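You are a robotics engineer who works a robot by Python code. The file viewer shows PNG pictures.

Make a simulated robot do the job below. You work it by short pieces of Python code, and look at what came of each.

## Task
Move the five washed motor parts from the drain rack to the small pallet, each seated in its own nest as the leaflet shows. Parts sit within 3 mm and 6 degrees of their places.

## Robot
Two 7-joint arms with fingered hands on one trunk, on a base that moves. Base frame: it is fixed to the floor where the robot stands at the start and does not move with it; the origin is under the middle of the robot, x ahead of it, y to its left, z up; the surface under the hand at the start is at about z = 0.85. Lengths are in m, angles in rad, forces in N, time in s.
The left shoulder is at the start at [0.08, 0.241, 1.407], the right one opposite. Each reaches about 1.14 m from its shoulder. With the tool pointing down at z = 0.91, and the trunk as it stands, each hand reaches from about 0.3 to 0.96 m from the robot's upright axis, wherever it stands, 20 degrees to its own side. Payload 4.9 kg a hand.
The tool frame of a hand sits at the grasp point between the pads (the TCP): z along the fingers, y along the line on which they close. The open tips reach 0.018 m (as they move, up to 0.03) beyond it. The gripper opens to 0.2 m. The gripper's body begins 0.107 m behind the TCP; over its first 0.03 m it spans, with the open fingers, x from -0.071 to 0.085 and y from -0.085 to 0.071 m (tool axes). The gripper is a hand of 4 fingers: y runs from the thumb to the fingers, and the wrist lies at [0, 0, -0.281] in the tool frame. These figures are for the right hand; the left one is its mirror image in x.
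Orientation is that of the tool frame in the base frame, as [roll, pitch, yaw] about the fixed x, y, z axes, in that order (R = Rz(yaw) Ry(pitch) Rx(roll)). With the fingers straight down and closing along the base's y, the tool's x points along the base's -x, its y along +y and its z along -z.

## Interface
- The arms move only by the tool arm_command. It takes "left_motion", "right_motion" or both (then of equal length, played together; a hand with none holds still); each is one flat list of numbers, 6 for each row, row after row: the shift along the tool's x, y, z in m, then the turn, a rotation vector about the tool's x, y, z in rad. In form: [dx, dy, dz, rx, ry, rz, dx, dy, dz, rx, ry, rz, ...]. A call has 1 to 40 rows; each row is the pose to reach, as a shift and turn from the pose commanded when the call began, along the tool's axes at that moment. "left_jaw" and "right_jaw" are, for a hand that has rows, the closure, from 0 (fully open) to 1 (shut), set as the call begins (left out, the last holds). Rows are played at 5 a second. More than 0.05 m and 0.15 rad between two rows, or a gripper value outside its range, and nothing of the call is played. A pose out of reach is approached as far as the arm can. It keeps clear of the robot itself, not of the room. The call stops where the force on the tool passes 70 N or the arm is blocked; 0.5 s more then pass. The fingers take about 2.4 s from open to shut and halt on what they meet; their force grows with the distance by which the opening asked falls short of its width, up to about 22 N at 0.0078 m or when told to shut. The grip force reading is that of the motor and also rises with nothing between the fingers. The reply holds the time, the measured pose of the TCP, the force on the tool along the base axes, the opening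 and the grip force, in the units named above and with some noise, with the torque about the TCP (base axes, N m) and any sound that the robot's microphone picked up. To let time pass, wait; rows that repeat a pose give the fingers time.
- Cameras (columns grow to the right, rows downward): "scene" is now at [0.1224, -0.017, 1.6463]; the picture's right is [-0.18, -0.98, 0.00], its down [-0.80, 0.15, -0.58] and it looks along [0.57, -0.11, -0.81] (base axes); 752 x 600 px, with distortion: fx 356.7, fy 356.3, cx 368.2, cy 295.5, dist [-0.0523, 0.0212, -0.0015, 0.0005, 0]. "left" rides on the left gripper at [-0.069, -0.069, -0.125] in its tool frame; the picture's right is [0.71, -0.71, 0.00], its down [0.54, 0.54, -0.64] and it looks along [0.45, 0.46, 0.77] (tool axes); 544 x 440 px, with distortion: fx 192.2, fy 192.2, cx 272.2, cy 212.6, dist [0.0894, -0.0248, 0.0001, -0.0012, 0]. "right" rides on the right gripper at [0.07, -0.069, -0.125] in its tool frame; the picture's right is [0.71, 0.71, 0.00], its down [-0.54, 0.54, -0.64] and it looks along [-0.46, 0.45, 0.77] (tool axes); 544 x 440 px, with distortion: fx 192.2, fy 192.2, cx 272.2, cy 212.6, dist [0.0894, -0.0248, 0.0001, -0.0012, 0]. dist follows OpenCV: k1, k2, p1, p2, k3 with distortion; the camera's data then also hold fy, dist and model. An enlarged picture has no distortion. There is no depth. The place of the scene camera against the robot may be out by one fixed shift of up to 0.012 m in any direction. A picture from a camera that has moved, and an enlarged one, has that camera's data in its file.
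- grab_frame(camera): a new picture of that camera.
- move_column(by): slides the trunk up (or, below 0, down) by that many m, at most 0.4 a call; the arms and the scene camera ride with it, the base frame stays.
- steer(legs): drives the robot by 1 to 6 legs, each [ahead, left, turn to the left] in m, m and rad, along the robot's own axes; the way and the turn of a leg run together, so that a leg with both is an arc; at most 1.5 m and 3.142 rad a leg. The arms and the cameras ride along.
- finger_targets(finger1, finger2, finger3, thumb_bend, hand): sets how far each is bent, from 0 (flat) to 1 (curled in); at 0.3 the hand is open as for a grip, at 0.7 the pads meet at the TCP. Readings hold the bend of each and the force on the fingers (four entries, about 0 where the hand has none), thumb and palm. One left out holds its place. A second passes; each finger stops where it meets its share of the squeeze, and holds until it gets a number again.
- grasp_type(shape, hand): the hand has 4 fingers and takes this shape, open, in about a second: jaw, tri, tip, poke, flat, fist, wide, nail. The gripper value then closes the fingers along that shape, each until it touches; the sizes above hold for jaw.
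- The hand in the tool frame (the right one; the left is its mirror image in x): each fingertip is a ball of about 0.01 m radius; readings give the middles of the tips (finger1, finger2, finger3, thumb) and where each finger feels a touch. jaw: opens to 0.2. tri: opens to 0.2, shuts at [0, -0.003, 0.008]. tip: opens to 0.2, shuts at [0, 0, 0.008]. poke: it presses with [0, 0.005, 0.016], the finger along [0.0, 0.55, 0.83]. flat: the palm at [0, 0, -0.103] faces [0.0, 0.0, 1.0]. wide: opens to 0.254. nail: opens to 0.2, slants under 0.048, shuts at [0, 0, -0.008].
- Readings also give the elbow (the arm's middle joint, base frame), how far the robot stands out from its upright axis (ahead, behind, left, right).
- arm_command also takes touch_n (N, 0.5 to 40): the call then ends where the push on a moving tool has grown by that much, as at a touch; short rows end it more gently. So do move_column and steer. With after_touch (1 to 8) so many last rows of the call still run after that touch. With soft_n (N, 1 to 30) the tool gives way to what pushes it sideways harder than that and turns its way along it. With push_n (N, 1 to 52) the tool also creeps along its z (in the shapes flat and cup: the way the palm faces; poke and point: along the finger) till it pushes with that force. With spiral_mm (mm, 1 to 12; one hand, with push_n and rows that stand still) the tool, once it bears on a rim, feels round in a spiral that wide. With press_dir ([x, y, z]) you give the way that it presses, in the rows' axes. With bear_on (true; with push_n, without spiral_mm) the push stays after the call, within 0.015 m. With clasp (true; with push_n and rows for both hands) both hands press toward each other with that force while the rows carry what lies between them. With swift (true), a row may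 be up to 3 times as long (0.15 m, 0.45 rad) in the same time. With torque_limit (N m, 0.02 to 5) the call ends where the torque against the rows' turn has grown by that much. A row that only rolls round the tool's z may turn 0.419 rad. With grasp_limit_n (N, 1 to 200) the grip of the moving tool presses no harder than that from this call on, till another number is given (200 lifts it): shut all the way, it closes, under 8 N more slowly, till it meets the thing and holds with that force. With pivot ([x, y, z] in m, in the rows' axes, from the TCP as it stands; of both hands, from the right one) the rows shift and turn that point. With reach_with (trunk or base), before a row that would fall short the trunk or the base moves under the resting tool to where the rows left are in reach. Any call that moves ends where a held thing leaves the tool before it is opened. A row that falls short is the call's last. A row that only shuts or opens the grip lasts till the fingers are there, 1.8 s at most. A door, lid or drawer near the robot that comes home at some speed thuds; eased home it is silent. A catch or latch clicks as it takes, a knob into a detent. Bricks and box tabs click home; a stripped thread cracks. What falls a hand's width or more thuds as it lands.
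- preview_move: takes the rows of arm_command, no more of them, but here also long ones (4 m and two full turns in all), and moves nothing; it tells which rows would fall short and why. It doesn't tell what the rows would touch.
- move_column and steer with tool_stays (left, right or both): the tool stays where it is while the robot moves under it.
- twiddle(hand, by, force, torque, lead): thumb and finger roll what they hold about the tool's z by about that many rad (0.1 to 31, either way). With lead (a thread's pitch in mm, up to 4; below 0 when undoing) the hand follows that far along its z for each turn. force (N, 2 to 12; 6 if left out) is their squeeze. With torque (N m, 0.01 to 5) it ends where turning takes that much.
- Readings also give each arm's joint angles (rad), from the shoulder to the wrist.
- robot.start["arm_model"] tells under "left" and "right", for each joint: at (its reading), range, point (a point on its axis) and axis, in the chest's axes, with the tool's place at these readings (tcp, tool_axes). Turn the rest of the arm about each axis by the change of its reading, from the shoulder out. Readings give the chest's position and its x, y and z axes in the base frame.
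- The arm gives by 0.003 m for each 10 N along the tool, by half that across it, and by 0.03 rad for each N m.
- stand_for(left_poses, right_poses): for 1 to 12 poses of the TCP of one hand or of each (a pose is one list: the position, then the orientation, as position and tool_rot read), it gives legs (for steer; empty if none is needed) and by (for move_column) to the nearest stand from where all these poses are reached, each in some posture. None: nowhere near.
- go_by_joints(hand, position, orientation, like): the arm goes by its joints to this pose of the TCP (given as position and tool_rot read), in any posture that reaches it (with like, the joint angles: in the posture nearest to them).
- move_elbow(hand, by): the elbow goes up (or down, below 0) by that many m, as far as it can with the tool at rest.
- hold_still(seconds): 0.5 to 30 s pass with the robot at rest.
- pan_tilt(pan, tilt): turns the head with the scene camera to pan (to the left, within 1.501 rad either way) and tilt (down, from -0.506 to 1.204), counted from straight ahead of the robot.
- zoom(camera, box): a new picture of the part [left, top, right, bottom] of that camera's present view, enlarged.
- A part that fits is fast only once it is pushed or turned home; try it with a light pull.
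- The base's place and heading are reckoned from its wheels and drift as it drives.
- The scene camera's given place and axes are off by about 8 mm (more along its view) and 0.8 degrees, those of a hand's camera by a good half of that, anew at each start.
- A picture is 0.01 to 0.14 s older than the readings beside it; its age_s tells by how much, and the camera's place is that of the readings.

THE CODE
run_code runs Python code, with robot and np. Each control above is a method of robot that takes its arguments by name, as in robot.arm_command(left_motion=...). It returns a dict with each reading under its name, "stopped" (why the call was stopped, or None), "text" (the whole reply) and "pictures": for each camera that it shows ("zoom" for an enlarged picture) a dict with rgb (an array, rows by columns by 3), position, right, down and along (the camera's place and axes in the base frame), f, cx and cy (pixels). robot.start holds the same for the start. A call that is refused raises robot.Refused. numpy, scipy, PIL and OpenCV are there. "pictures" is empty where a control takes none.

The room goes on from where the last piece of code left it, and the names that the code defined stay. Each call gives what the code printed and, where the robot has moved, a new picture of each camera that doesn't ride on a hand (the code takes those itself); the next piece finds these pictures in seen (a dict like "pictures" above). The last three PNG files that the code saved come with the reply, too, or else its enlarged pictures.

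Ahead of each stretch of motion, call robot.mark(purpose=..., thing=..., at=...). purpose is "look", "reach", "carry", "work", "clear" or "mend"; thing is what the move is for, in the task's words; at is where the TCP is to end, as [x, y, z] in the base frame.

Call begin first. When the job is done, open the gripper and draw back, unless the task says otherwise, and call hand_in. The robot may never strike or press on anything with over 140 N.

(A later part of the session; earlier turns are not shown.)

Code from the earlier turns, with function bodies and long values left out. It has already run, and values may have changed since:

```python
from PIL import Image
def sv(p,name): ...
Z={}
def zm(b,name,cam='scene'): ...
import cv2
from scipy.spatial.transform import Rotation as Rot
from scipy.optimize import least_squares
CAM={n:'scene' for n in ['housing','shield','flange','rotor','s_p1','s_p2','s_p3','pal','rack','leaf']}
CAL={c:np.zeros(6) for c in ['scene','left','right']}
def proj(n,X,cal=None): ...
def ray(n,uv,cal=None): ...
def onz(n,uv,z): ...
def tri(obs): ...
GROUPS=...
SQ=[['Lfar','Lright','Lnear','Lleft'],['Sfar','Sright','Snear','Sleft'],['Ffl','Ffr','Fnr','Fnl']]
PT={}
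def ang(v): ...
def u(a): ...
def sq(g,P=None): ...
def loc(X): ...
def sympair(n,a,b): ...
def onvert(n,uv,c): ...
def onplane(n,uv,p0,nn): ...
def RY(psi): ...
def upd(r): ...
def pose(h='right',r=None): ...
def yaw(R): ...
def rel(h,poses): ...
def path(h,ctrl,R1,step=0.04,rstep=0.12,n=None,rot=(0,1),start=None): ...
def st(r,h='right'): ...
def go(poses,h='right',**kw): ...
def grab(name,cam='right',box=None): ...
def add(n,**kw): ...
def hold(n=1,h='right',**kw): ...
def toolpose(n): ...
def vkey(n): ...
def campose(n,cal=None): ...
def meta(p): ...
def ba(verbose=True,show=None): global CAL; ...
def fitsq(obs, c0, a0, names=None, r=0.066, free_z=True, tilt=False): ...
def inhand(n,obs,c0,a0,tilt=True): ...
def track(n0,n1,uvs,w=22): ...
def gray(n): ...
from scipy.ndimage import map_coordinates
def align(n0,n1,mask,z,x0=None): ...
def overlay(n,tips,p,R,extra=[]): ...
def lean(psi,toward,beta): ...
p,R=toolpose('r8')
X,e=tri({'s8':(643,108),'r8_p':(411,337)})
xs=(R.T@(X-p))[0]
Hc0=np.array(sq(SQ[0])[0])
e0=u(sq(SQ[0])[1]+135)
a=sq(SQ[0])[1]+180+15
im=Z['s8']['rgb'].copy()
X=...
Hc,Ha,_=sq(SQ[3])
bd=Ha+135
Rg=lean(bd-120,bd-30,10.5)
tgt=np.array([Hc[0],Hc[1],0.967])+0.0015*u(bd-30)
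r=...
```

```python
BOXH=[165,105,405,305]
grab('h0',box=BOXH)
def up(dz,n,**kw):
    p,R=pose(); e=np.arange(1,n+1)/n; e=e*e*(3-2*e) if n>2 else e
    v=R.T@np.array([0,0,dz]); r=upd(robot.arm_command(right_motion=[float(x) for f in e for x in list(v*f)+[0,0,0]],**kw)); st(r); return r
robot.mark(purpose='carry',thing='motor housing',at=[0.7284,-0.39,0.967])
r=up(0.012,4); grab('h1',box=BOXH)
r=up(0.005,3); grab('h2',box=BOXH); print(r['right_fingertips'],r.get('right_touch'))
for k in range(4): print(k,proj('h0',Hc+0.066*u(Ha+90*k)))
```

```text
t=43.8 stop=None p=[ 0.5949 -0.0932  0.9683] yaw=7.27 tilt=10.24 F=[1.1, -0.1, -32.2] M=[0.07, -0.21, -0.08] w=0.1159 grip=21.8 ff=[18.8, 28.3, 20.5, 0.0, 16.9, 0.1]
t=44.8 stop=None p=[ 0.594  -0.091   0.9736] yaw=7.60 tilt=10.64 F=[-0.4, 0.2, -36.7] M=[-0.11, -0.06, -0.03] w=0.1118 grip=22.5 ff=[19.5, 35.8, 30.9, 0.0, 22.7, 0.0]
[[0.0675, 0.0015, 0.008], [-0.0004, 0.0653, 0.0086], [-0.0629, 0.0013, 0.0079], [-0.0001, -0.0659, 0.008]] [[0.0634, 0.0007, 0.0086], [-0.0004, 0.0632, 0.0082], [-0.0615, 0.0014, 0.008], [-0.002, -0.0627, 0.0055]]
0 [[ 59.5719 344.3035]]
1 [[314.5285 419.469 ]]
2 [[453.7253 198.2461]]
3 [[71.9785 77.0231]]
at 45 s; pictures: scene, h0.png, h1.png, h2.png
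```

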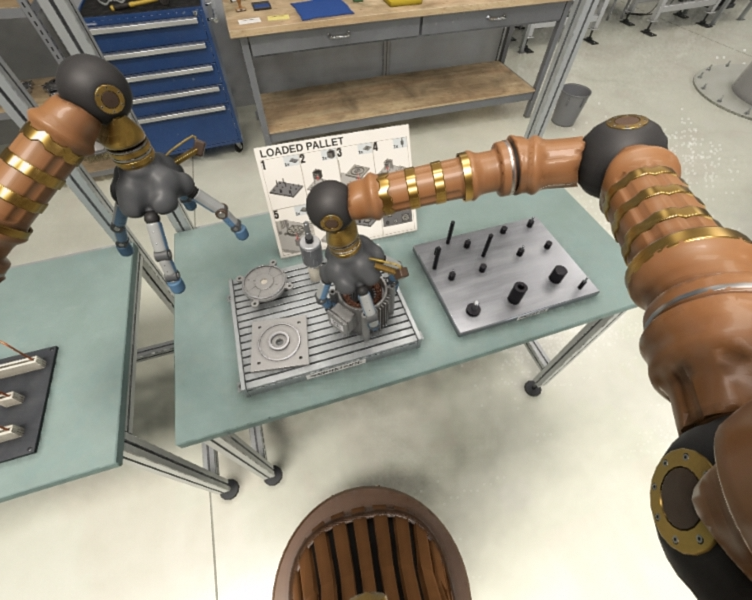

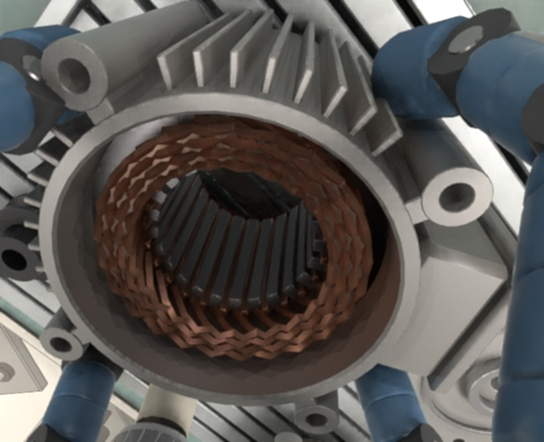

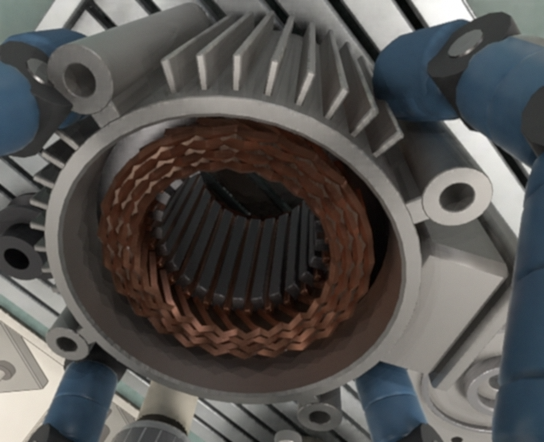

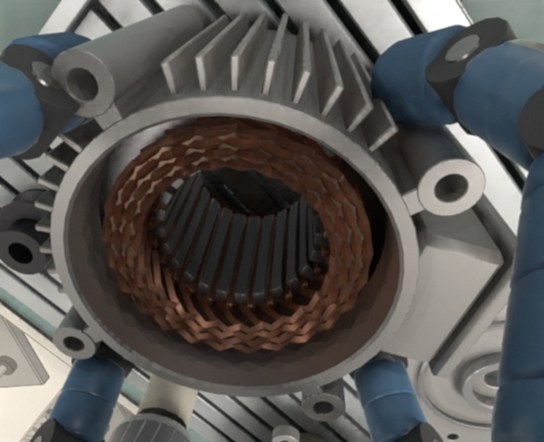

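```python
inhand('h0',{0:(60,344.5),1:(316,419),2:(456,198),3:(74,76)},Hc,Ha)
inhand('h1',{0:(66,344),1:(319,416.5),2:(457,198),3:(79.5,80)},Hc,Ha)
HU={0:(73,344),1:(324,406),2:(451,188),3:(82,86)}; HW={0:13,1:13,2:20,3:20}
inhand('h2',HU,Hc,Ha)
r=up(0.006,4); grab('h3',box=BOXH); print(r['right_fingertips'],r.get('right_touch'))
o=track('h2','h3',HU,HW); print(o); _=inhand('h3',o,Hc,Ha)
```

```text
h0 world [ 0.5934 -0.0918  1.0085] -7.59 tilt [-0.1984 -0.2201] res [ 0.2 -0.  -0.8  0.2  0.4 -0.5 -0.   0.4] | tcp [ 0.5945 -0.0918  0.9671] in tool [ 0.0009 -0.0073 -0.0408] dyaw -14.75
h1 world [ 0.5936 -0.0909  1.0092] -6.96 tilt [-0.2431 -0.0612] res [-0.  -0.1 -0.4  0.1  0.3 -0.3  0.   0.3] | tcp [ 0.5948 -0.092   0.9692] in tool [ 0.0009 -0.0058 -0.0396] dyaw -14.42
h2 world [ 0.5932 -0.0906  1.01  ] -5.44 tilt [-2.0394 -1.1059] res [ 1.4  1.  -1.3 -0.1  0.1  0.1 -0.2 -0.7] | tcp [ 0.5943 -0.0932  0.9735] in tool [ 0.0005 -0.0041 -0.0364] dyaw -13.14
t=45.9 stop=None p=[ 0.5941 -0.0926  0.9779] yaw=7.59 tilt=10.76 F=[1.0, -0.2, -37.5] M=[-0.16, -0.06, 0.03] w=0.1118 grip=21.8 ff=[19.6, 35.7, 31.0, 0.1, 22.7, 0.0]
[[0.0675, 0.0015, 0.008], [-0.0004, 0.0653, 0.0086], [-0.0629, 0.0013, 0.0079], [-0.0001, -0.0659, 0.008]] [[0.063, 0.0018, 0.0082], [-0.0006, 0.0626, 0.0081], [-0.0602, 0.0014, 0.0078], [-0.0018, -0.0611, 0.0066]]
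{0: (73.0, 344.2), 1: (324.4, 405.6), 2: (451.1, 187.3), 3: (82.4, 85.8)}
h3 world [ 0.5918 -0.0896  1.0154] -5.55 tilt [-2.0756 -1.3394] res [ 1.6  1.1 -1.6 -0.   0.2  0.  -0.3 -0.7] | tcp [ 0.593  -0.0921  0.9789] in tool [ 0.0007 -0.0041 -0.0364] dyaw -13.13
at 46 s; pictures: scene, h3.png
```

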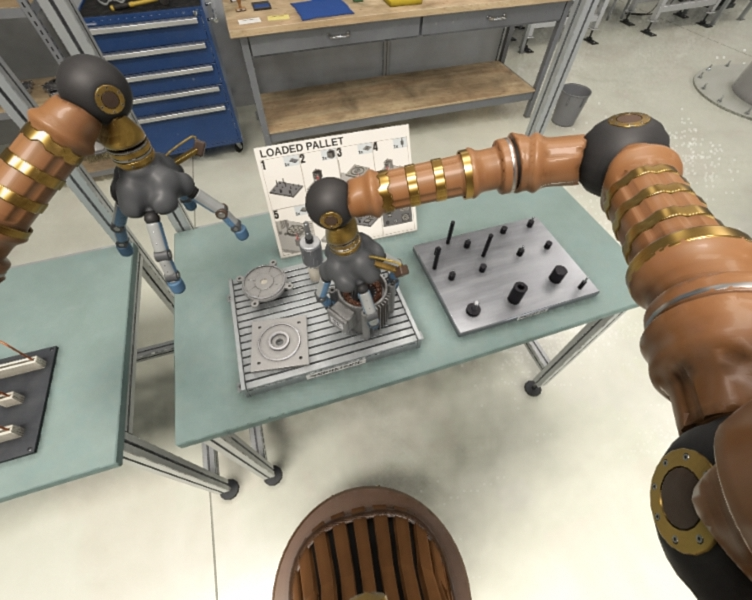

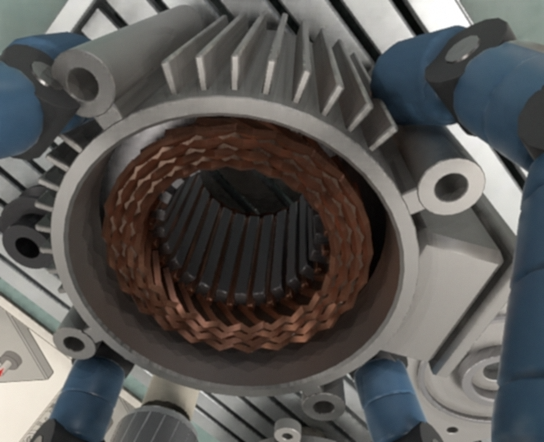

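```python
r=up(0.02,3); grab('h4',box=BOXH); print(r['right_fingertips'])
o=track('h2','h4',HU,HW); print(o); _=inhand('h4',o,Hc,Ha)
def circ(c,R,r,n=48,a0=0,a1=360):
    a=np.radians(np.linspace(a0,a1,n,endpoint=False)); return c+(np.c_[r*np.cos(a),r*np.sin(a),0*a])@R.T, (np.c_[-np.sin(a),np.cos(a),0*a])@R.T
def edgefit(views,model,c,R,free=(0,1,2,3,4,5),win=(5,3,2),show=None,minG=2.0):
    # model: list of (points, tangents, polarity) in the part's frame; polarity +1: brighter to the right-hand (outer) side
    Pm=np.concatenate([m[0] for m in model]); Tm=np.concatenate([m[1] for m in model]); pol=np.concatenate([[m[2]]*len(m[0]) for m in model])
    G={n:cv2.GaussianBlur(cv2.cvtColor(Z[n]['rgb'],cv2.COLOR_RGB2GRAY).astype(np.float32),(0,0),0.8) for n in views}
    for w in win:
        data=[]
        for n in views:
            X=c+Pm@R.T; uv=proj(n,X); t=proj(n,X+1e-4*Tm@R.T)-uv; t/=np.linalg.norm(t,axis=1)[:,None]; nn=np.c_[-t[:,1],t[:,0]]
            ss=np.arange(-w-1,w+1.01,0.25); S=uv[:,None]+ss[None,:,None]*nn[:,None]
            g=map_coordinates(G[n],[S[...,1],S[...,0]],order=3,mode='nearest'); d=(g[:,8:]-g[:,:-8])/2; s2=ss[4:-4]
            d=np.where(pol[:,None]==0,np.abs(d),d*pol[:,None]); j=d.argmax(1); gm=d.max(1)
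            H,W=G[n].shape; ok=(gm>minG)&(j>0)&(j<len(s2)-1)&(uv[:,0]>4)&(uv[:,0]<W-4)&(uv[:,1]>4)&(uv[:,1]<H-4)
            data.append((n,ok,uv+s2[j][:,None]*nn,nn))
        def ap(x):
            y=np.zeros(6); y[list(free)]=x; return c+y[:3],Rot.from_rotvec(y[3:]).as_matrix()@R
        def f(x):
            cc,RR=ap(x); return np.concatenate([((proj(n,cc+Pm[ok]@RR.T)-e[ok])*nn[ok]).sum(1) for n,ok,e,nn in data])
        s=least_squares(f,np.zeros(len(free)),x_scale=0.001,loss='cauchy',f_scale=0.7); c,R=ap(s.x)
    if show:
        ims=[]
        for n,ok,e,nn in data:
            im=cv2.resize(Z[n]['rgb'],None,fx=2,fy=2,interpolation=cv2.INTER_CUBIC)
            for q in proj(n,c+Pm@R.T): cv2.circle(im,(int(round(q[0]*2+.5)),int(round(q[1]*2+.5))),1,(255,0,0),-1)
            Image.fromarray(im).save(show+'_'+n+'.png')
    return c,R,np.median(np.abs(s.fun)),len(s.fun)
I3=np.eye(3)
MH=[circ(np.zeros(3),I3,0.0548,90)+(-1,),circ(np.zeros(3),I3,0.0498,90)+(1,)]
for k in range(4): MH+=[circ(0.066*u(90*k),I3,0.0076,20,90*k-130,90*k+130)+(-1,),circ(0.066*u(90*k),I3,0.0034,20)+(1,)]
def Rz(a): return Rot.from_euler('z',a,degrees=True).as_matrix()
def desc(c,R):
    a=ang(R[:,0]); return f"c={c} a={a:.2f} tilt={Rot.from_matrix(R@Rz(-a)).as_rotvec(degrees=True)[:2]}"
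for n,c0,R0_ in [('r8_h',Hc,Rz(Ha)),('h0',Hc,Rz(Ha)),('h4',_[0],Rot.from_rotvec(np.r_[_[2],0],degrees=True).as_matrix()@Rz(_[1]))]:
    c,R,e,m=edgefit([n],MH,c0,R0_,show='fit' if n=='h4' else None); print(n,desc(c,R),e,m)
```

```text
t=47.0 stop=None p=[ 0.5949 -0.0927  0.999 ] yaw=7.59 tilt=10.76 F=[-0.1, -0.8, -36.7] M=[-0.19, -0.1, 0.0] w=0.1118 grip=21.8 ff=[19.8, 35.9, 31.0, 0.0, 22.7, 0.0]
[[0.0675, 0.0015, 0.008], [-0.0004, 0.0653, 0.0086], [-0.0629, 0.0013, 0.0079], [-0.0001, -0.0659, 0.008]]
{0: (73.2, 344.1), 1: (324.3, 405.4), 2: (451.0, 187.2), 3: (82.3, 85.9)}
h4 world [ 0.5931 -0.0889  1.0363] -5.53 tilt [-2.1972 -1.2966] res [ 1.4  1.  -1.3 -0.1  0.1  0.1 -0.2 -0.7] | tcp [ 0.5942 -0.0915  0.9999] in tool [ 0.0006 -0.0041 -0.0363] dyaw -13.11
r8_h c=[ 0.594  -0.0922  1.0077] a=-7.44 tilt=[ 0.0105 -0.2559] 0.4004993134110503 240
h0 c=[ 0.5934 -0.0919  1.0084] a=-7.61 tilt=[ 0.205  -0.4728] 0.5409820559887498 232
h4 c=[ 0.5932 -0.0892  1.0359] a=-5.63 tilt=[-1.3925 -1.5031] 0.5025419875050652 234
at 47 s; pictures: scene, h4.png, fit_h4.png
```

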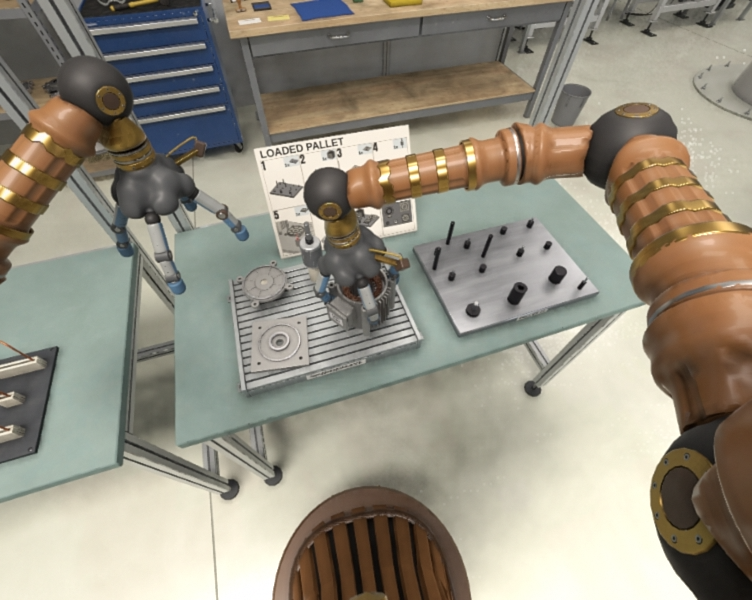

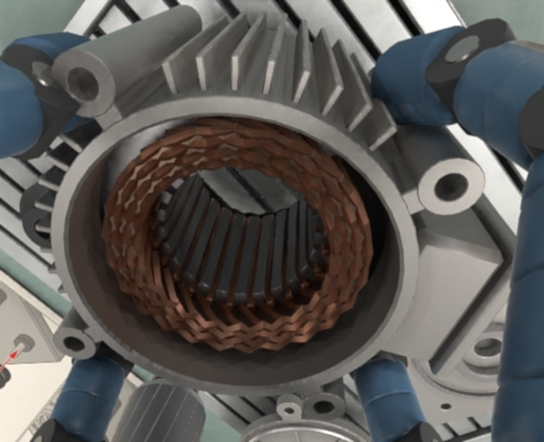

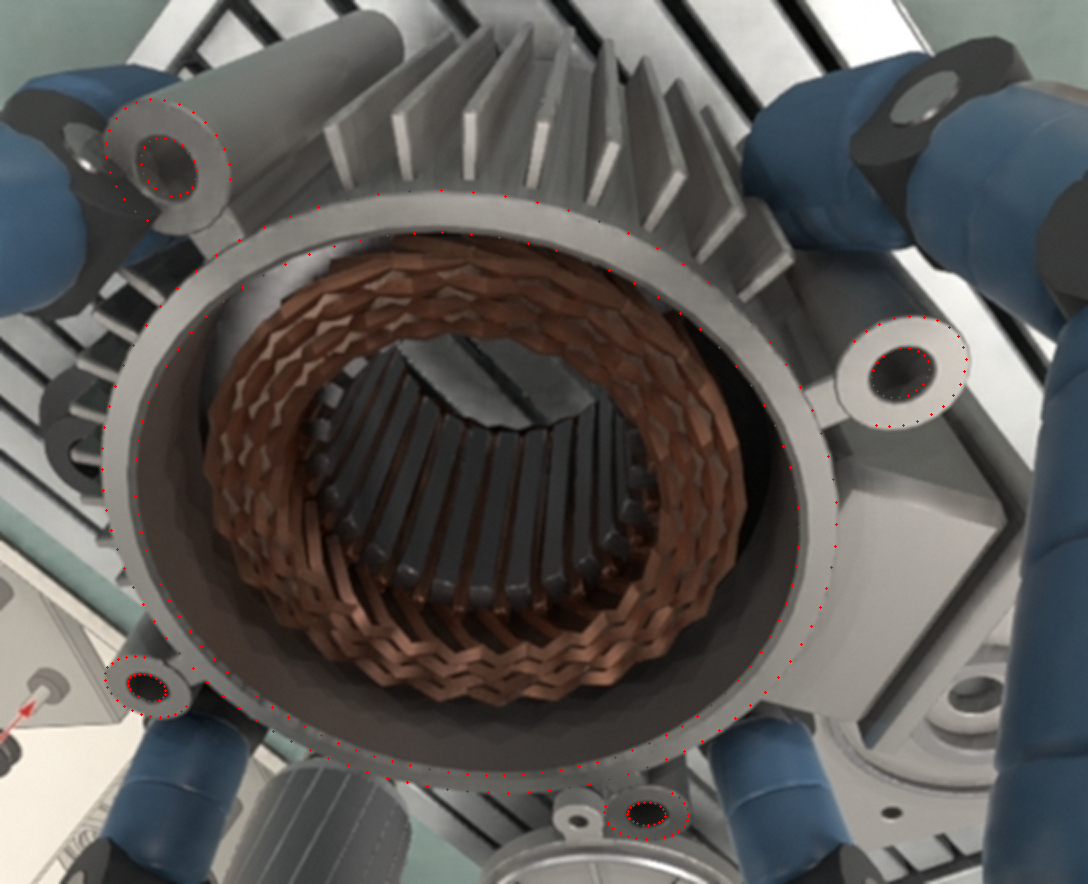

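```python
def rv(x,y): return Rot.from_rotvec([x,y,0],degrees=True).as_matrix()
cH,RH=c,rv(-0.205,0.473)@R   # remove the bias seen on the level housing
def rel_to_tool(n,c,R):
    p,Rt=toolpose(n); return Rt.T@(c-p),Rt.T@R
def tool_for(inh,c,R):
    Rt=R@inh[1].T; return c-Rt@inh[0],Rt
INH=rel_to_tool('h4',cH,RH); print(INH)
Nc=(PT['HpN']+PT['HpF'])/2; Na=ang(PT['HpN']-PT['HpF'])-90; print(Nc,Na)
pt,Rt=tool_for(INH,np.array([Nc[0],Nc[1],1.088]),Rz(Na)); print(pt,yaw(Rt))
p0,_R=pose()
ps=path('right',[(p0[0]+0.002,p0[1]-0.03,pt[2]),(0.68,-0.29,pt[2]),pt],Rt,step=0.018,rstep=0.07)
print(len(ps),robot.preview_move(right_motion=rel('right',ps))['text'])
robot.mark(purpose='carry',thing='motor housing',at=[float(pt[0]),float(pt[1]),0.972])
r=go(ps); print(r['right_fingertips'])
grab('h5',box=BOXH); grab('r10'); grab('s10',cam='scene',box=[400,180,525,290])
o=track('h2','h5',HU,HW); print(o)
```

```text
(array([ 0.0005, -0.0043, -0.0359]), array([[-0.9732, -0.2296,  0.0089],
       [-0.2281,  0.9611, -0.1559],
       [ 0.0273, -0.1538, -0.9877]]))
[ 0.7286 -0.3899  0.9168] 51.92364354186503
[ 0.7299 -0.3903  1.0519] 65.09789773272529
25 every row is in reach
right fingertips at the last pose, as now bent (base frame): [[0.7, -0.45, 1.052], [0.672, -0.362, 1.042], [0.755, -0.332, 1.052], [0.789, -0.417, 1.062]]
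t=52.4 stop=None p=[ 0.7312 -0.3917  1.0478] yaw=64.93 tilt=8.74 F=[-0.9, 0.3, -38.2] M=[-0.04, -0.22, -0.03] w=0.1113 grip=22.2 ff=[22.2, 36.5, 32.2, 0.1, 24.4, 0.1]
[[0.0664, 0.0032, 0.0077], [-0.0013, 0.0638, 0.0085], [-0.0629, 0.0013, 0.0079], [-0.0001, -0.0659, 0.008]]
{0: (73.9, 343.2), 1: (324.8, 403.1), 2: (449.4, 184.4), 3: (83.1, 85.5)}
at 52 s; pictures: scene, h5.png, r10.png, s10.png
```

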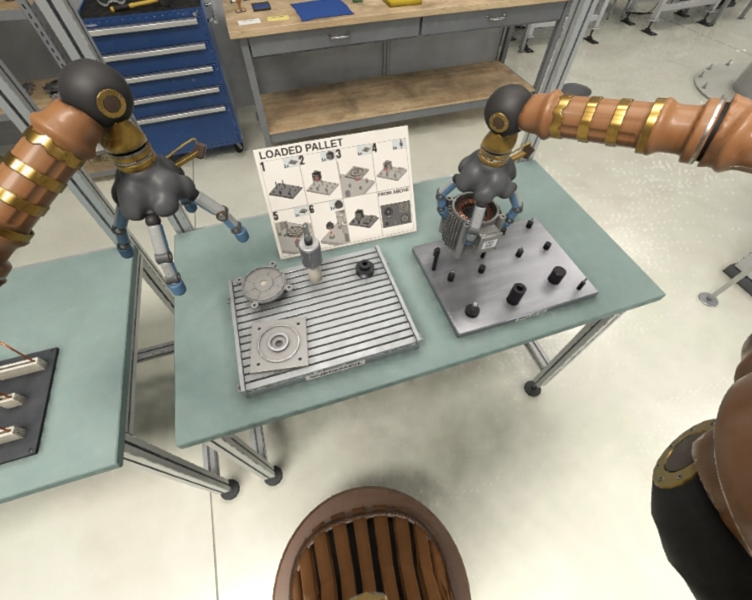

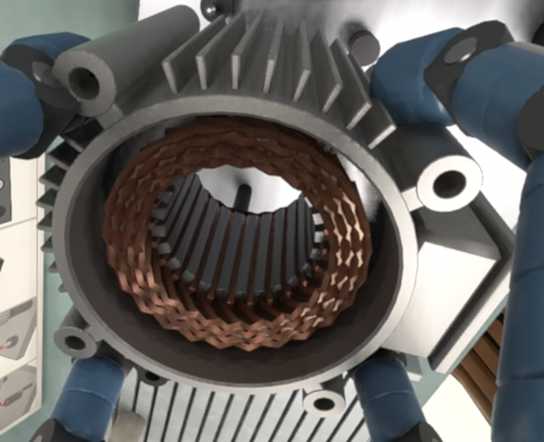

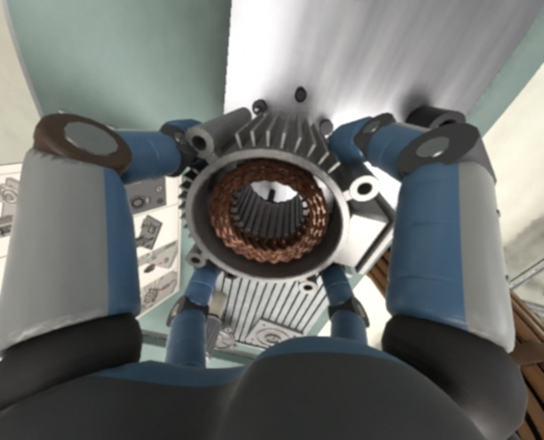

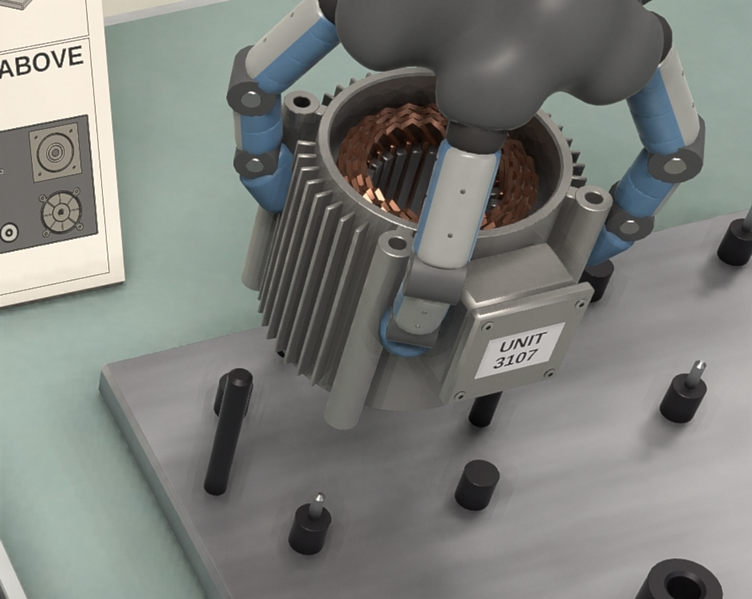

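```python
grab('r10_p',box=[215,70,345,160])
for k in ['HpF','RodR','HsNR']: print(k,proj('r10_p',PT[k]))
for k in ['HpN','HsNR','RodL','FpN']: print(k,proj('s10',PT[k]))
p,Rt=toolpose('h5'); c,R,e,m=edgefit(['h5'],MH,p+Rt@INH[0],Rt@INH[1]); print(desc(c,R),e,m)
def lug(c,R,k,h=0): return c+R@(0.066*u(90*k)+[0,0,-h])
for k in range(4): print(k,proj('s10',lug(c,R,k)),proj('s10',lug(c,R,k,0.1085)),proj('r10_p',lug(c,R,k,0.1085)))
Image.fromarray(cv2.resize(Z['s10']['rgb'][360:570,260:420],None,fx=4,fy=4,interpolation=cv2.INTER_CUBIC)).save('b.png')
```

```text
HpF [[168.3934 192.1811]]
RodR [[351.2041 133.3669]]
HsNR [[462.3283 268.6766]]
HpN [[319.3257 496.2965]]
HsNR [[481.4786 473.2783]]
RodL [[240.7891 374.9197]]
FpN [[700.1839 363.3395]]
c=[ 0.7282 -0.3907  1.0833] a=52.05 tilt=[ 0.9631 -0.2145] 0.6326559491308159 235
0 [[302.3192 102.895 ]] [[257.6182 279.8243]] [[ 73.8703 555.5692]]
1 [[398.7343 243.5317]] [[341.88   416.5804]] [[370.557  633.6926]]
2 [[594.8754 198.903 ]] [[519.9868 372.9336]] [[493.8805 329.4664]]
3 [[488.9469  63.738 ]] [[427.824  241.0196]] [[122.795  224.6354]]
at 52 s; pictures: r10_p.png, b.png
```

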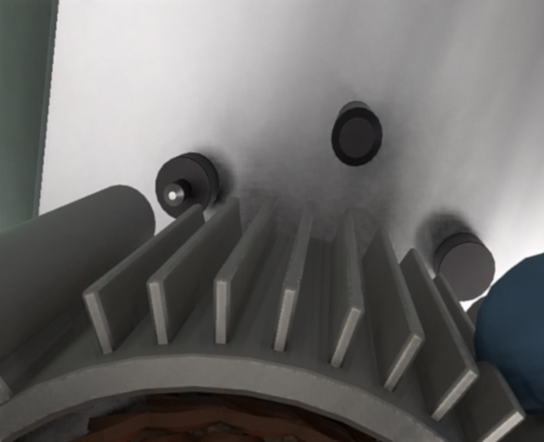

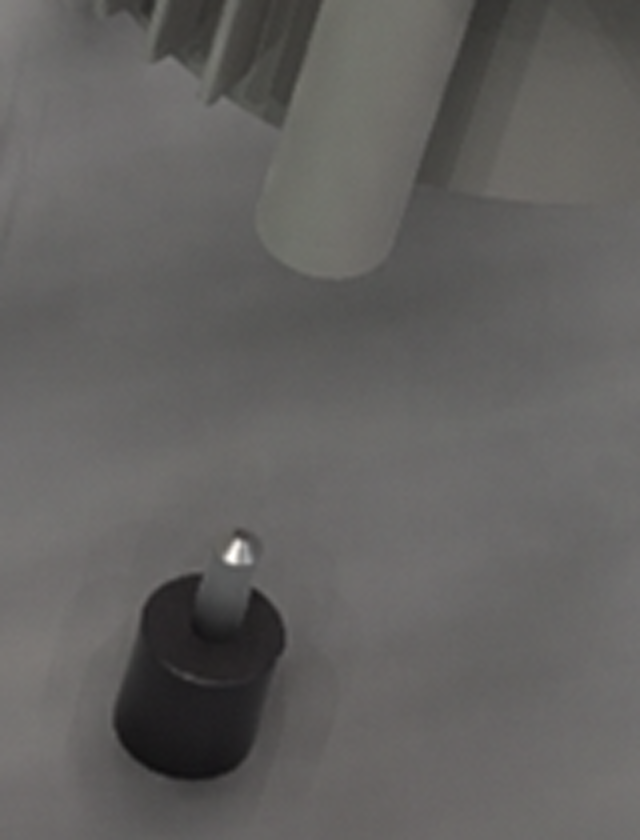

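```python
def register(obs,sig=(0.0015,0.003)):
    # obs: {view:{point:uv}} sharing one camera pose; refit that pose on known points
    n0=list(obs)[0]; key=vkey(n0)
    def f(x):
        cal=dict(CAL); cal[key]=x; r=[x/np.array([sig[0]]*3+[sig[1]]*3)]
        for n,o in obs.items():
            for k,uv in o.items(): r.append((proj(n,PT[k],cal)[0]-uv)/Z[n]['f']/(0.0004 if CAM[n]=='scene' else 0.001))
        return np.concatenate(r)
    s=least_squares(f,np.zeros(6),x_scale=0.001); CAL[key]=s.x; print('reg',n0,s.x*1000,np.round(s.fun[6:],1))
register({'r10_p':{'HpF':(173.5,195),'RodR':(357,136),'HsNR':(467,271)}})
register({'s10':{'HpN':(320,496),'HsNR':(481,473),'FpN':(699.5,363.5),'RodL':(239.5,376)}},sig=(0.0005,0.001))
def foot(k,a0,a1): return circ(0.066*u(90*k)+[0,0,-0.1085],I3,0.0076,16,a0,a1)+(0,)
def side(k,a,h0,h1):
    hs=np.linspace(h0,h1,10); return (0.066*u(90*k)+0.0076*u(a)+np.c_[0*hs,0*hs,-hs],np.tile([0,0,1.],(10,1)),0)
def sil(n,c,R,k):
    o=R.T@(campose(n)[0]-c)-0.066*u(90*k); return ang(o)
def hfit(hv,sv_,c,R,show=None):
    c1,R1,e,m=edgefit([hv],MH,c,R); print('hand',desc(c1,R1),round(e,2))
    a=sil(sv_,c1,R1,1); ms=[foot(1,a-80,a+80),side(1,a-90,0.06,0.105),side(1,a+90,0.07,0.105)]
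    c2,R2,e,m=edgefit([sv_],MH+ms*4,c1,R1,show=show); print('scene',desc(c2,R2),round(e,2))
    return c1,R1,c2,R2
c1,R1,c2,R2=hfit('h5','s10',c,R,'fit')
a=sil('r10_p',c1,R1,3); print(a)
c3,R3,e,m=edgefit(['r10_p'],[foot(3,a-80,a+60),side(3,a+82,0.05,0.105)],c1,R1,free=(0,1),show='fit'); print('foot3 shift',(c3-c1)*1000,e,m)
for nm,cc,RR in [('hand',c1,R1),('scene',c2,R2)]: print(nm,(lug(cc,RR,1,0.1085)-PT['HpN'])*1000,(lug(cc,RR,3,0.1085)-PT['HpF'])*1000)
```

```text
reg r10_p [-1.0553 -0.3503 -0.0066  1.2444 -1.5652 -0.2196] [-0.2 -0.3  0.1  0.3 -0.1 -0.1]
reg s10 [ 0.0224 -0.0365 -0.0574  0.1474  0.1318  0.379 ] [-1.4  0.6  0.1  0.5  0.2 -0.1  1.1 -1.1]
hand c=[ 0.7295 -0.3906  1.0829] a=51.88 tilt=[ 1.1249 -0.3261] 0.65
scene c=[ 0.7251 -0.3883  1.087 ] a=51.70 tilt=[ 0.581  -0.4276] 0.54
175.64356891011096
foot3 shift [ 0.3    -1.0919  0.    ] 0.27933858980051185 23
hand [ 1.6743  1.343  58.2088] [ 1.3261  1.5242 57.203 ]
scene [-2.4032  2.8245 61.7481] [-3.0269  2.6494 61.6942]
at 52 s; pictures: fit_s10.png, fit_r10_p.png
```

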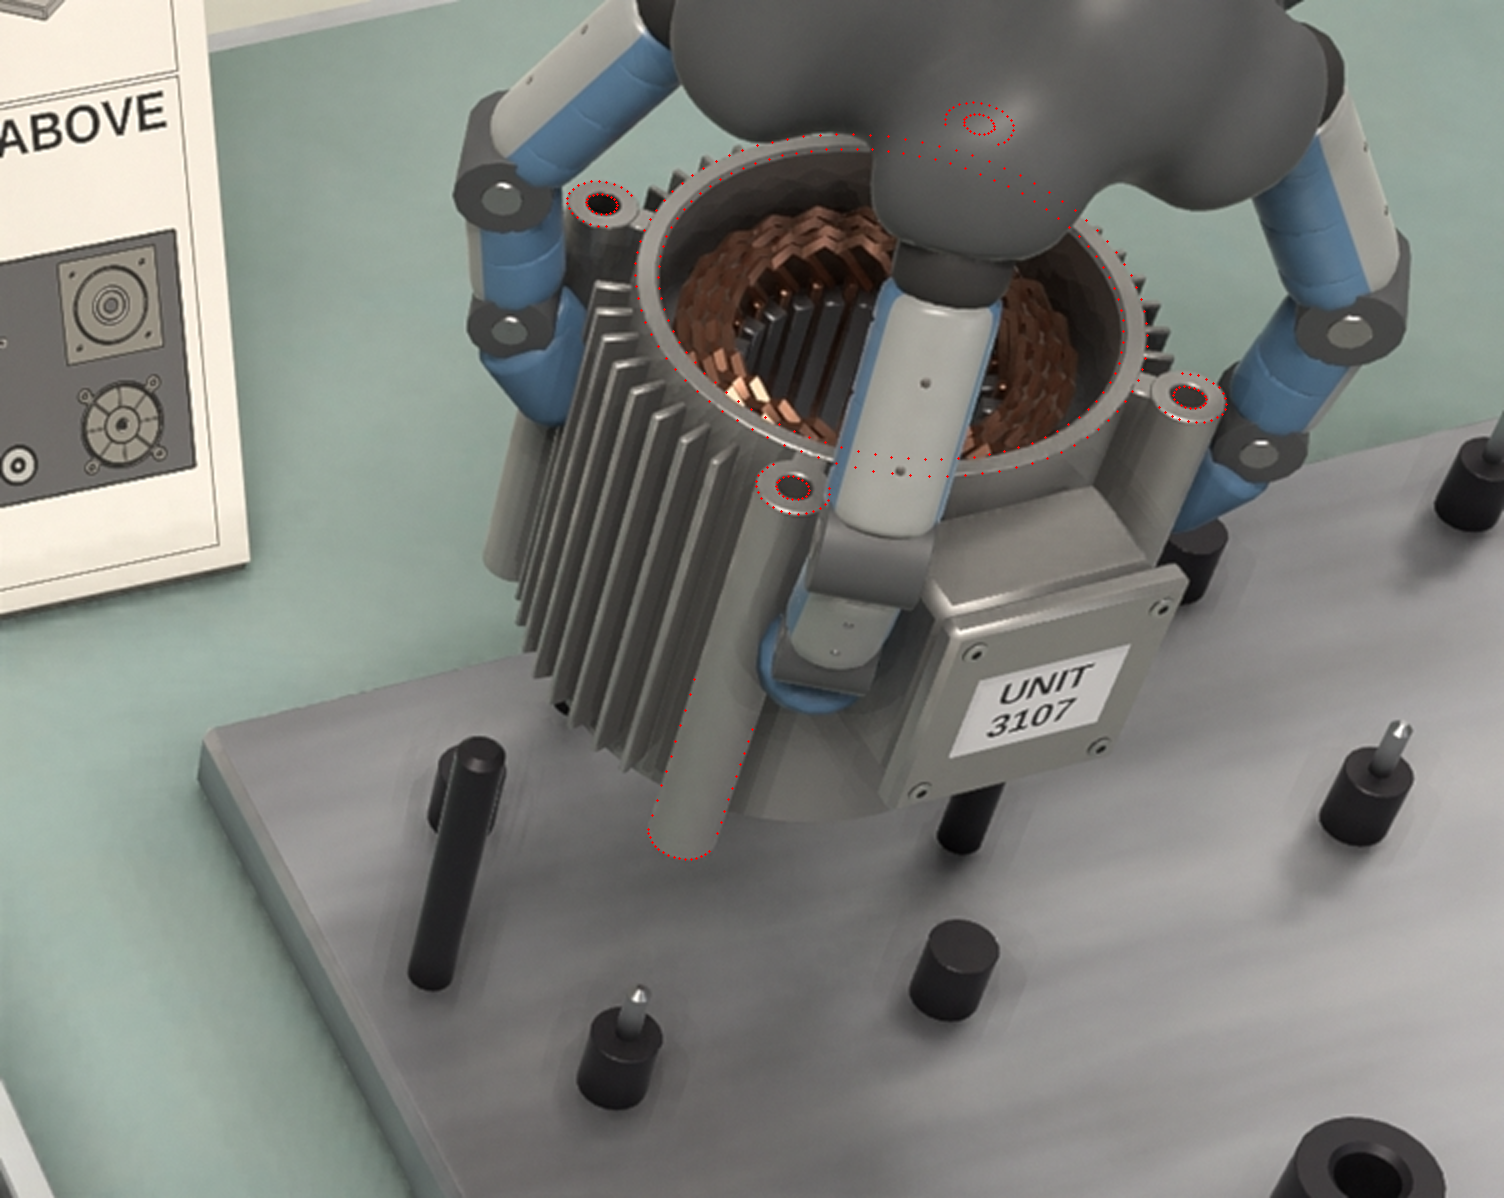

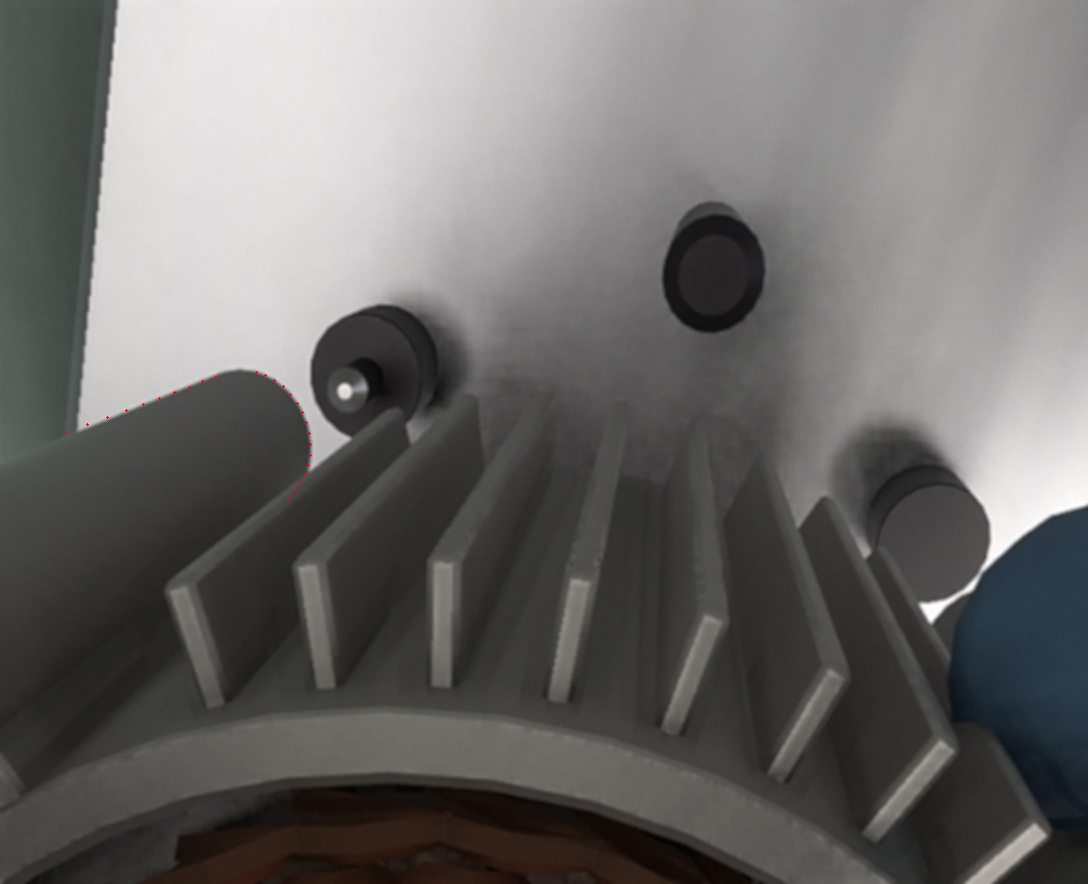

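```python
def edgefit2(vm,c,R,free=(0,1,2,3,4,5),win=(5,3,2),show=[],minG=1.5):
    # vm: {view:(model,weight)}
    D={}
    for n,(model,wt) in vm.items():
        D[n]=(np.concatenate([m[0] for m in model]),np.concatenate([m[1] for m in model]),np.concatenate([[m[2]]*len(m[0]) for m in model]),wt,cv2.GaussianBlur(cv2.cvtColor(Z[n]['rgb'],cv2.COLOR_RGB2GRAY).astype(np.float32),(0,0),0.8))
    for w in win:
        data=[]
        for n,(Pm,Tm,pol,wt,G) in D.items():
            X=c+Pm@R.T; uv=proj(n,X); t=proj(n,X+1e-4*Tm@R.T)-uv; t/=np.linalg.norm(t,axis=1)[:,None]; nn=np.c_[-t[:,1],t[:,0]]
            ss=np.arange(-w-1,w+1.01,0.25); S=uv[:,None]+ss[None,:,None]*nn[:,None]
            g=map_coordinates(G,[S[...,1],S[...,0]],order=3,mode='nearest'); d=(g[:,8:]-g[:,:-8])/2; s2=ss[4:-4]
            d=np.where(pol[:,None]==0,np.abs(d),d*pol[:,None]); j=d.argmax(1); gm=d.max(1)
            H,W=G.shape; ok=(gm>minG)&(j>0)&(j<len(s2)-1)&(uv[:,0]>4)&(uv[:,0]<W-4)&(uv[:,1]>4)&(uv[:,1]<H-4)
            if ok.any(): data.append((n,Pm[ok],(uv+s2[j][:,None]*nn)[ok],nn[ok],wt))
        def ap(x):
            y=np.zeros(6); y[list(free)]=x; return c+y[:3],Rot.from_rotvec(y[3:]).as_matrix()@R
        def f(x,det=False):
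            cc,RR=ap(x); o=[]
            for n,P,e,nn,wt in data:
                q=((proj(n,cc+P@RR.T)-e)*nn).sum(1)
                o.append((n,len(q),round(float(np.median(np.abs(q))),2)) if det else wt*np.sign(q)*np.sqrt(0.8*np.log1p(q*q/0.8)))
            return o if det else np.concatenate(o)
        s=least_squares(f,np.zeros(len(free)),x_scale=0.001); info=f(s.x,True); c,R=ap(s.x)
    for n in show:
        im=Z[n]['rgb'].copy(); im=cv2.resize(im,None,fx=1.5,fy=1.5,interpolation=cv2.INTER_CUBIC)
        for q in proj(n,c+D[n][0]@R.T): cv2.circle(im,(int(round(q[0]*1.5+.25)),int(round(q[1]*1.5+.25))),1,(255,0,0),-1)
        Image.fromarray(im).save('fit_'+n+'.png')
    print(desc(c,R),info); return c,R
def hjoint(hv,pv,sv_,c,R,show=[]):
    a=sil(sv_,c,R,1); b=sil(pv,c,R,3)
    vm={hv:(MH,0.6),pv:([foot(3,b-80,b+60),side(3,b+82,0.05,0.105)],2),sv_:(MH+[foot(1,a-80,a+80),side(1,a-90,0.06,0.105),side(1,a+90,0.07,0.105)]*5,1)}
    c,R=edgefit2(vm,c,R,show=show); print('foot-pin mm',(lug(c,R,1,0.1085)-PT['HpN'])*1000,(lug(c,R,3,0.1085)-PT['HpF'])*1000); return c,R
c,R=hjoint('h5','r10_p','s10',c1,R1)
```

```text
c=[ 0.7292 -0.3907  1.0828] a=51.83 tilt=[ 0.6035 -0.5743] [('h5', 216, 0.85), ('r10_p', 15, 0.13), ('s10', 403, 0.78)]
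foot-pin mm [ 1.9208  0.3396 57.4721] [ 1.4856  0.4039 57.6557]
at 52 s; pictures: none, as the robot has not moved
```

```python
def delta_pose(c,R,ct,Rt_):
    p,Rr=pose(); dR=Rt_@R.T; return ct+dR@(p-c),dR@Rr
ct=np.array([Nc[0],Nc[1],Nc[2]+0.1085+0.005])
pt,Rt=delta_pose(c,R,ct,Rz(Na))
r=go(path('right',[pt],Rt,step=0.01,rot=(0,0.7))); print(pt,r['right_fingertips'])
grab('h6',box=BOXH); grab('r11_p',box=[215,50,345,155]); grab('s11',cam='scene',box=[400,195,515,290])
for k in ['HpF','RodR','HsNR']: print(k,proj('r11_p',PT[k]))
for k in ['HpN','HsNR','RodL','FpN']: print(k,proj('s11',PT[k]))
```

```text
t=54.3 stop=None p=[ 0.7301 -0.3915  0.9938] yaw=65.47 tilt=8.28 F=[0.2, -0.3, -37.5] M=[-0.02, -0.17, 0.0] w=0.1109 grip=22.2 ff=[22.6, 36.5, 32.6, 0.0, 24.8, 0.0]
[ 0.7302 -0.3913  0.9952] [[0.0664, 0.0032, 0.0077], [-0.0013, 0.0638, 0.0085], [-0.0629, 0.0013, 0.0079], [-0.0001, -0.0659, 0.008]]
HpF [[122.3324 262.1999]]
RodR [[348.4139 195.5038]]
HsNR [[476.2355 354.8073]]
HpN [[339.2323 488.6491]]
HsNR [[526.54   461.7918]]
RodL [[248.5032 348.7333]]
FpN [[779.1385 334.6506]]
at 54 s; pictures: scene, h6.png, r11_p.png, s11.png
```

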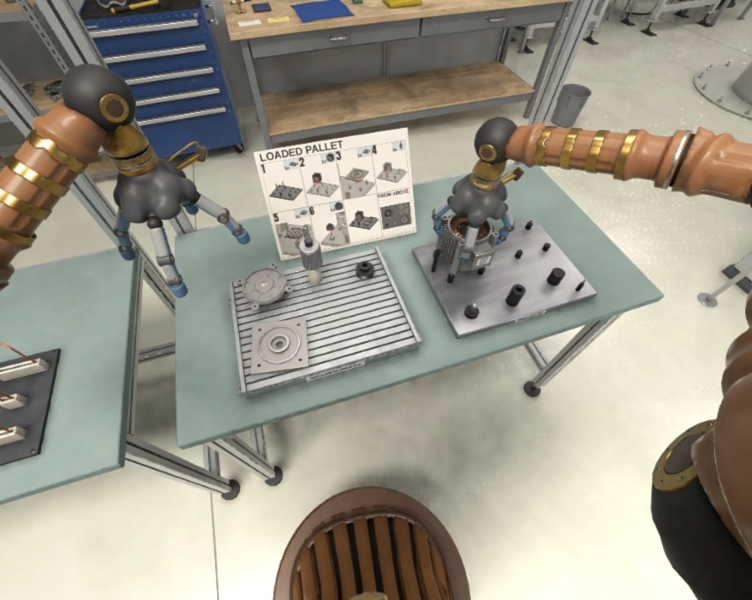

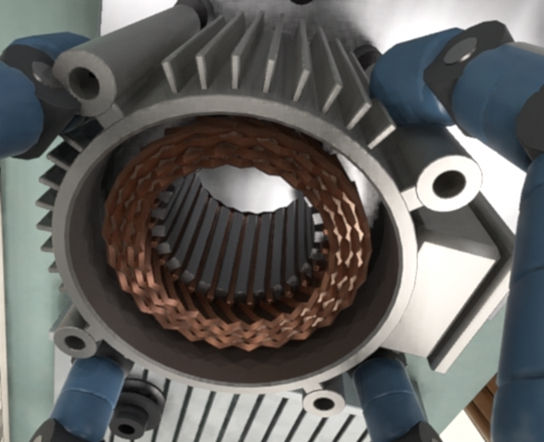

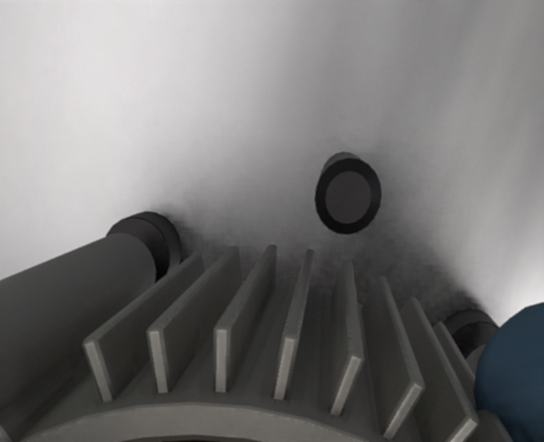

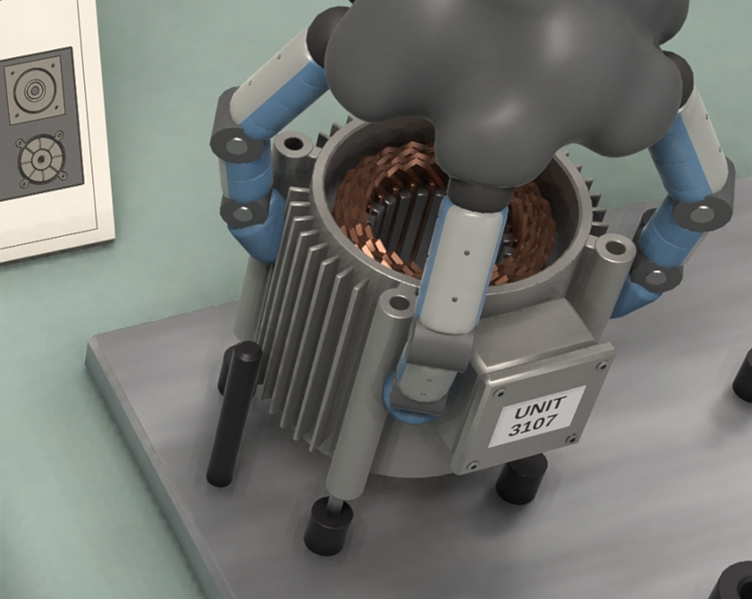

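```python
register({'r11_p':{'RodR':(348,196.5)}},sig=(0.001,0.002))
register({'s11':{'RodL':(247.5,349.7)}},sig=(0.0005,0.001))
c,R=hjoint('h6','r11_p','s11',ct,Rz(Na))
def crop(n,box,pts,s=4):
    im=cv2.resize(Z[n]['rgb'][box[1]:box[3],box[0]:box[2]],None,fx=s,fy=s,interpolation=cv2.INTER_CUBIC)
    im=(255*(im/255.)**0.6).astype(np.uint8)
    for X,col in pts:
        for q in proj(n,X): cv2.circle(im,(int(round((q[0]-box[0]+.5)*s-.5)),int(round((q[1]-box[1]+.5)*s-.5))),1,col,-1)
    return im
def post(k,z,r=0.008): return circ(np.r_[PT[k][:2],z],I3,r,40)[0]
a=crop('s11',(280,430,400,570),[(post('HpN',0.8998),(0,255,0)),(post('HpN',0.880),(0,255,0)),(circ(lug(c,R,1,0.1085),R,0.0076,40)[0],(255,0,0)),(PT['HpN'],(0,255,0)),(lug(c,R,1,0.1085),(255,0,0))])
b=crop('r11_p',(80,185,220,325),[(post('HpF',0.8998),(0,255,0)),(post('HpF',0.880),(0,255,0)),(circ(lug(c,R,3,0.1085),R,0.0076,40)[0],(255,0,0)),(PT['HpF'],(0,255,0)),(lug(c,R,3,0.1085),(255,0,0))])
Image.fromarray(np.hstack([a,b])).save('a.png')
```

```text
reg r11_p [ 0.0545 -0.1146 -0.0743  0.0921  0.0377  0.01  ] [ 0. -0.]
reg s11 [ 0.0769 -0.075  -0.0244  0.2892  0.3019 -0.0189] [ 0.1 -0.1]
c=[ 0.7277 -0.3904  1.0303] a=52.31 tilt=[0.0259 0.3291] [('h6', 221, 0.53), ('r11_p', 25, 0.5), ('s11', 391, 0.71)]
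foot-pin mm [-1.6108 -0.8754  5.4146] [-1.3688  0.0601  4.7808]
at 54 s; pictures: a.png
```

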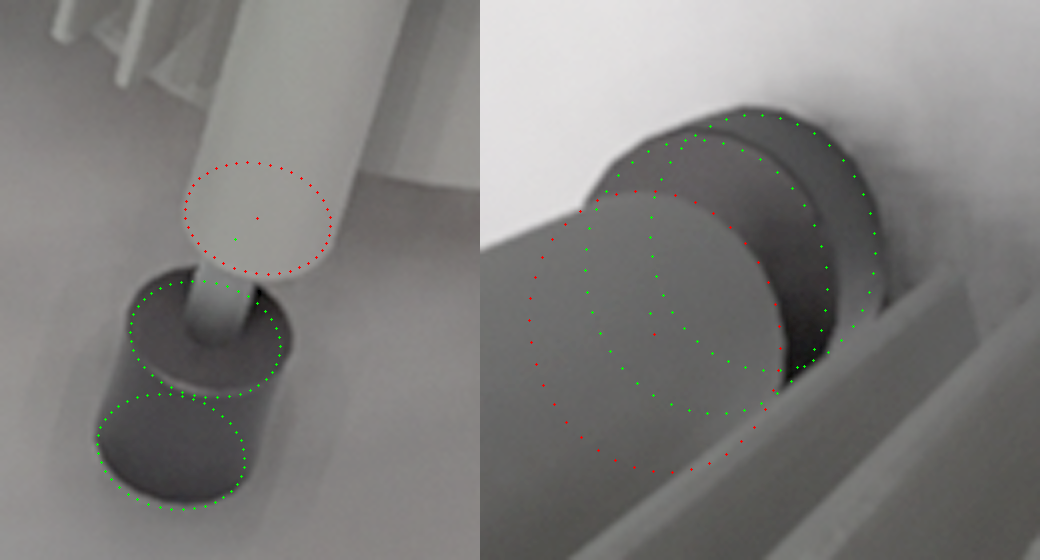

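```python
p,Rr=pose(); dR=Rz(-0.5); cf=(lug(c,R,1,0.1085)+lug(c,R,3,0.1085))/2
pt=cf+dR@(p-cf)+[0.0017,0.0006,-0.003]
r=go(path('right',[pt],dR@Rr,n=3)); print(pt)
def hcheck(i,c,R):
    grab(f'h{i}',box=BOXH); grab(f'hp{i}',box=[215,50,345,155]); grab(f'hs{i}',cam='scene',box=[400,195,515,290])
    c,R=hjoint(f'h{i}',f'hp{i}',f'hs{i}',c,R)
    a=crop(f'hs{i}',(280,430,400,570),[(post('HpN',0.9008,0.0087),(0,255,0)),(post('HpN',0.880,0.0087),(0,255,0)),(circ(lug(c,R,1,0.1085),R,0.008,40)[0],(255,0,0)),(PT['HpN'],(0,255,0)),(lug(c,R,1,0.1085),(255,0,0))])
    b=crop(f'hp{i}',(80,185,220,325),[(post('HpF',0.9008,0.0087),(0,255,0)),(post('HpF',0.880,0.0087),(0,255,0)),(circ(lug(c,R,3,0.1085),R,0.008,40)[0],(255,0,0)),(PT['HpF'],(0,255,0)),(lug(c,R,3,0.1085),(255,0,0))])
    Image.fromarray(np.hstack([a,b])).save('a.png'); return c,R
c,R=hcheck(7,c+[0.0017,0.0006,-0.003],dR@R)
```

```text
t=55.1 stop=None p=[ 0.7316 -0.3901  0.9919] yaw=64.94 tilt=8.61 F=[-0.5, 0.4, -36.7] M=[-0.06, -0.21, 0.03] w=0.1109 grip=21.9 ff=[22.7, 36.5, 32.6, 0.0, 24.8, 0.1]
[ 0.7318 -0.3909  0.9908]
c=[ 0.7292 -0.3887  1.0277] a=51.68 tilt=[-0.0706  0.1432] [('h7', 218, 0.61), ('hp7', 25, 0.35), ('hs7', 391, 0.81)]
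foot-pin mm [0.6502 1.1601 2.5559] [0.0017 0.9537 2.4007]
at 55 s; pictures: scene, hp7.png, hs7.png, a.png
```

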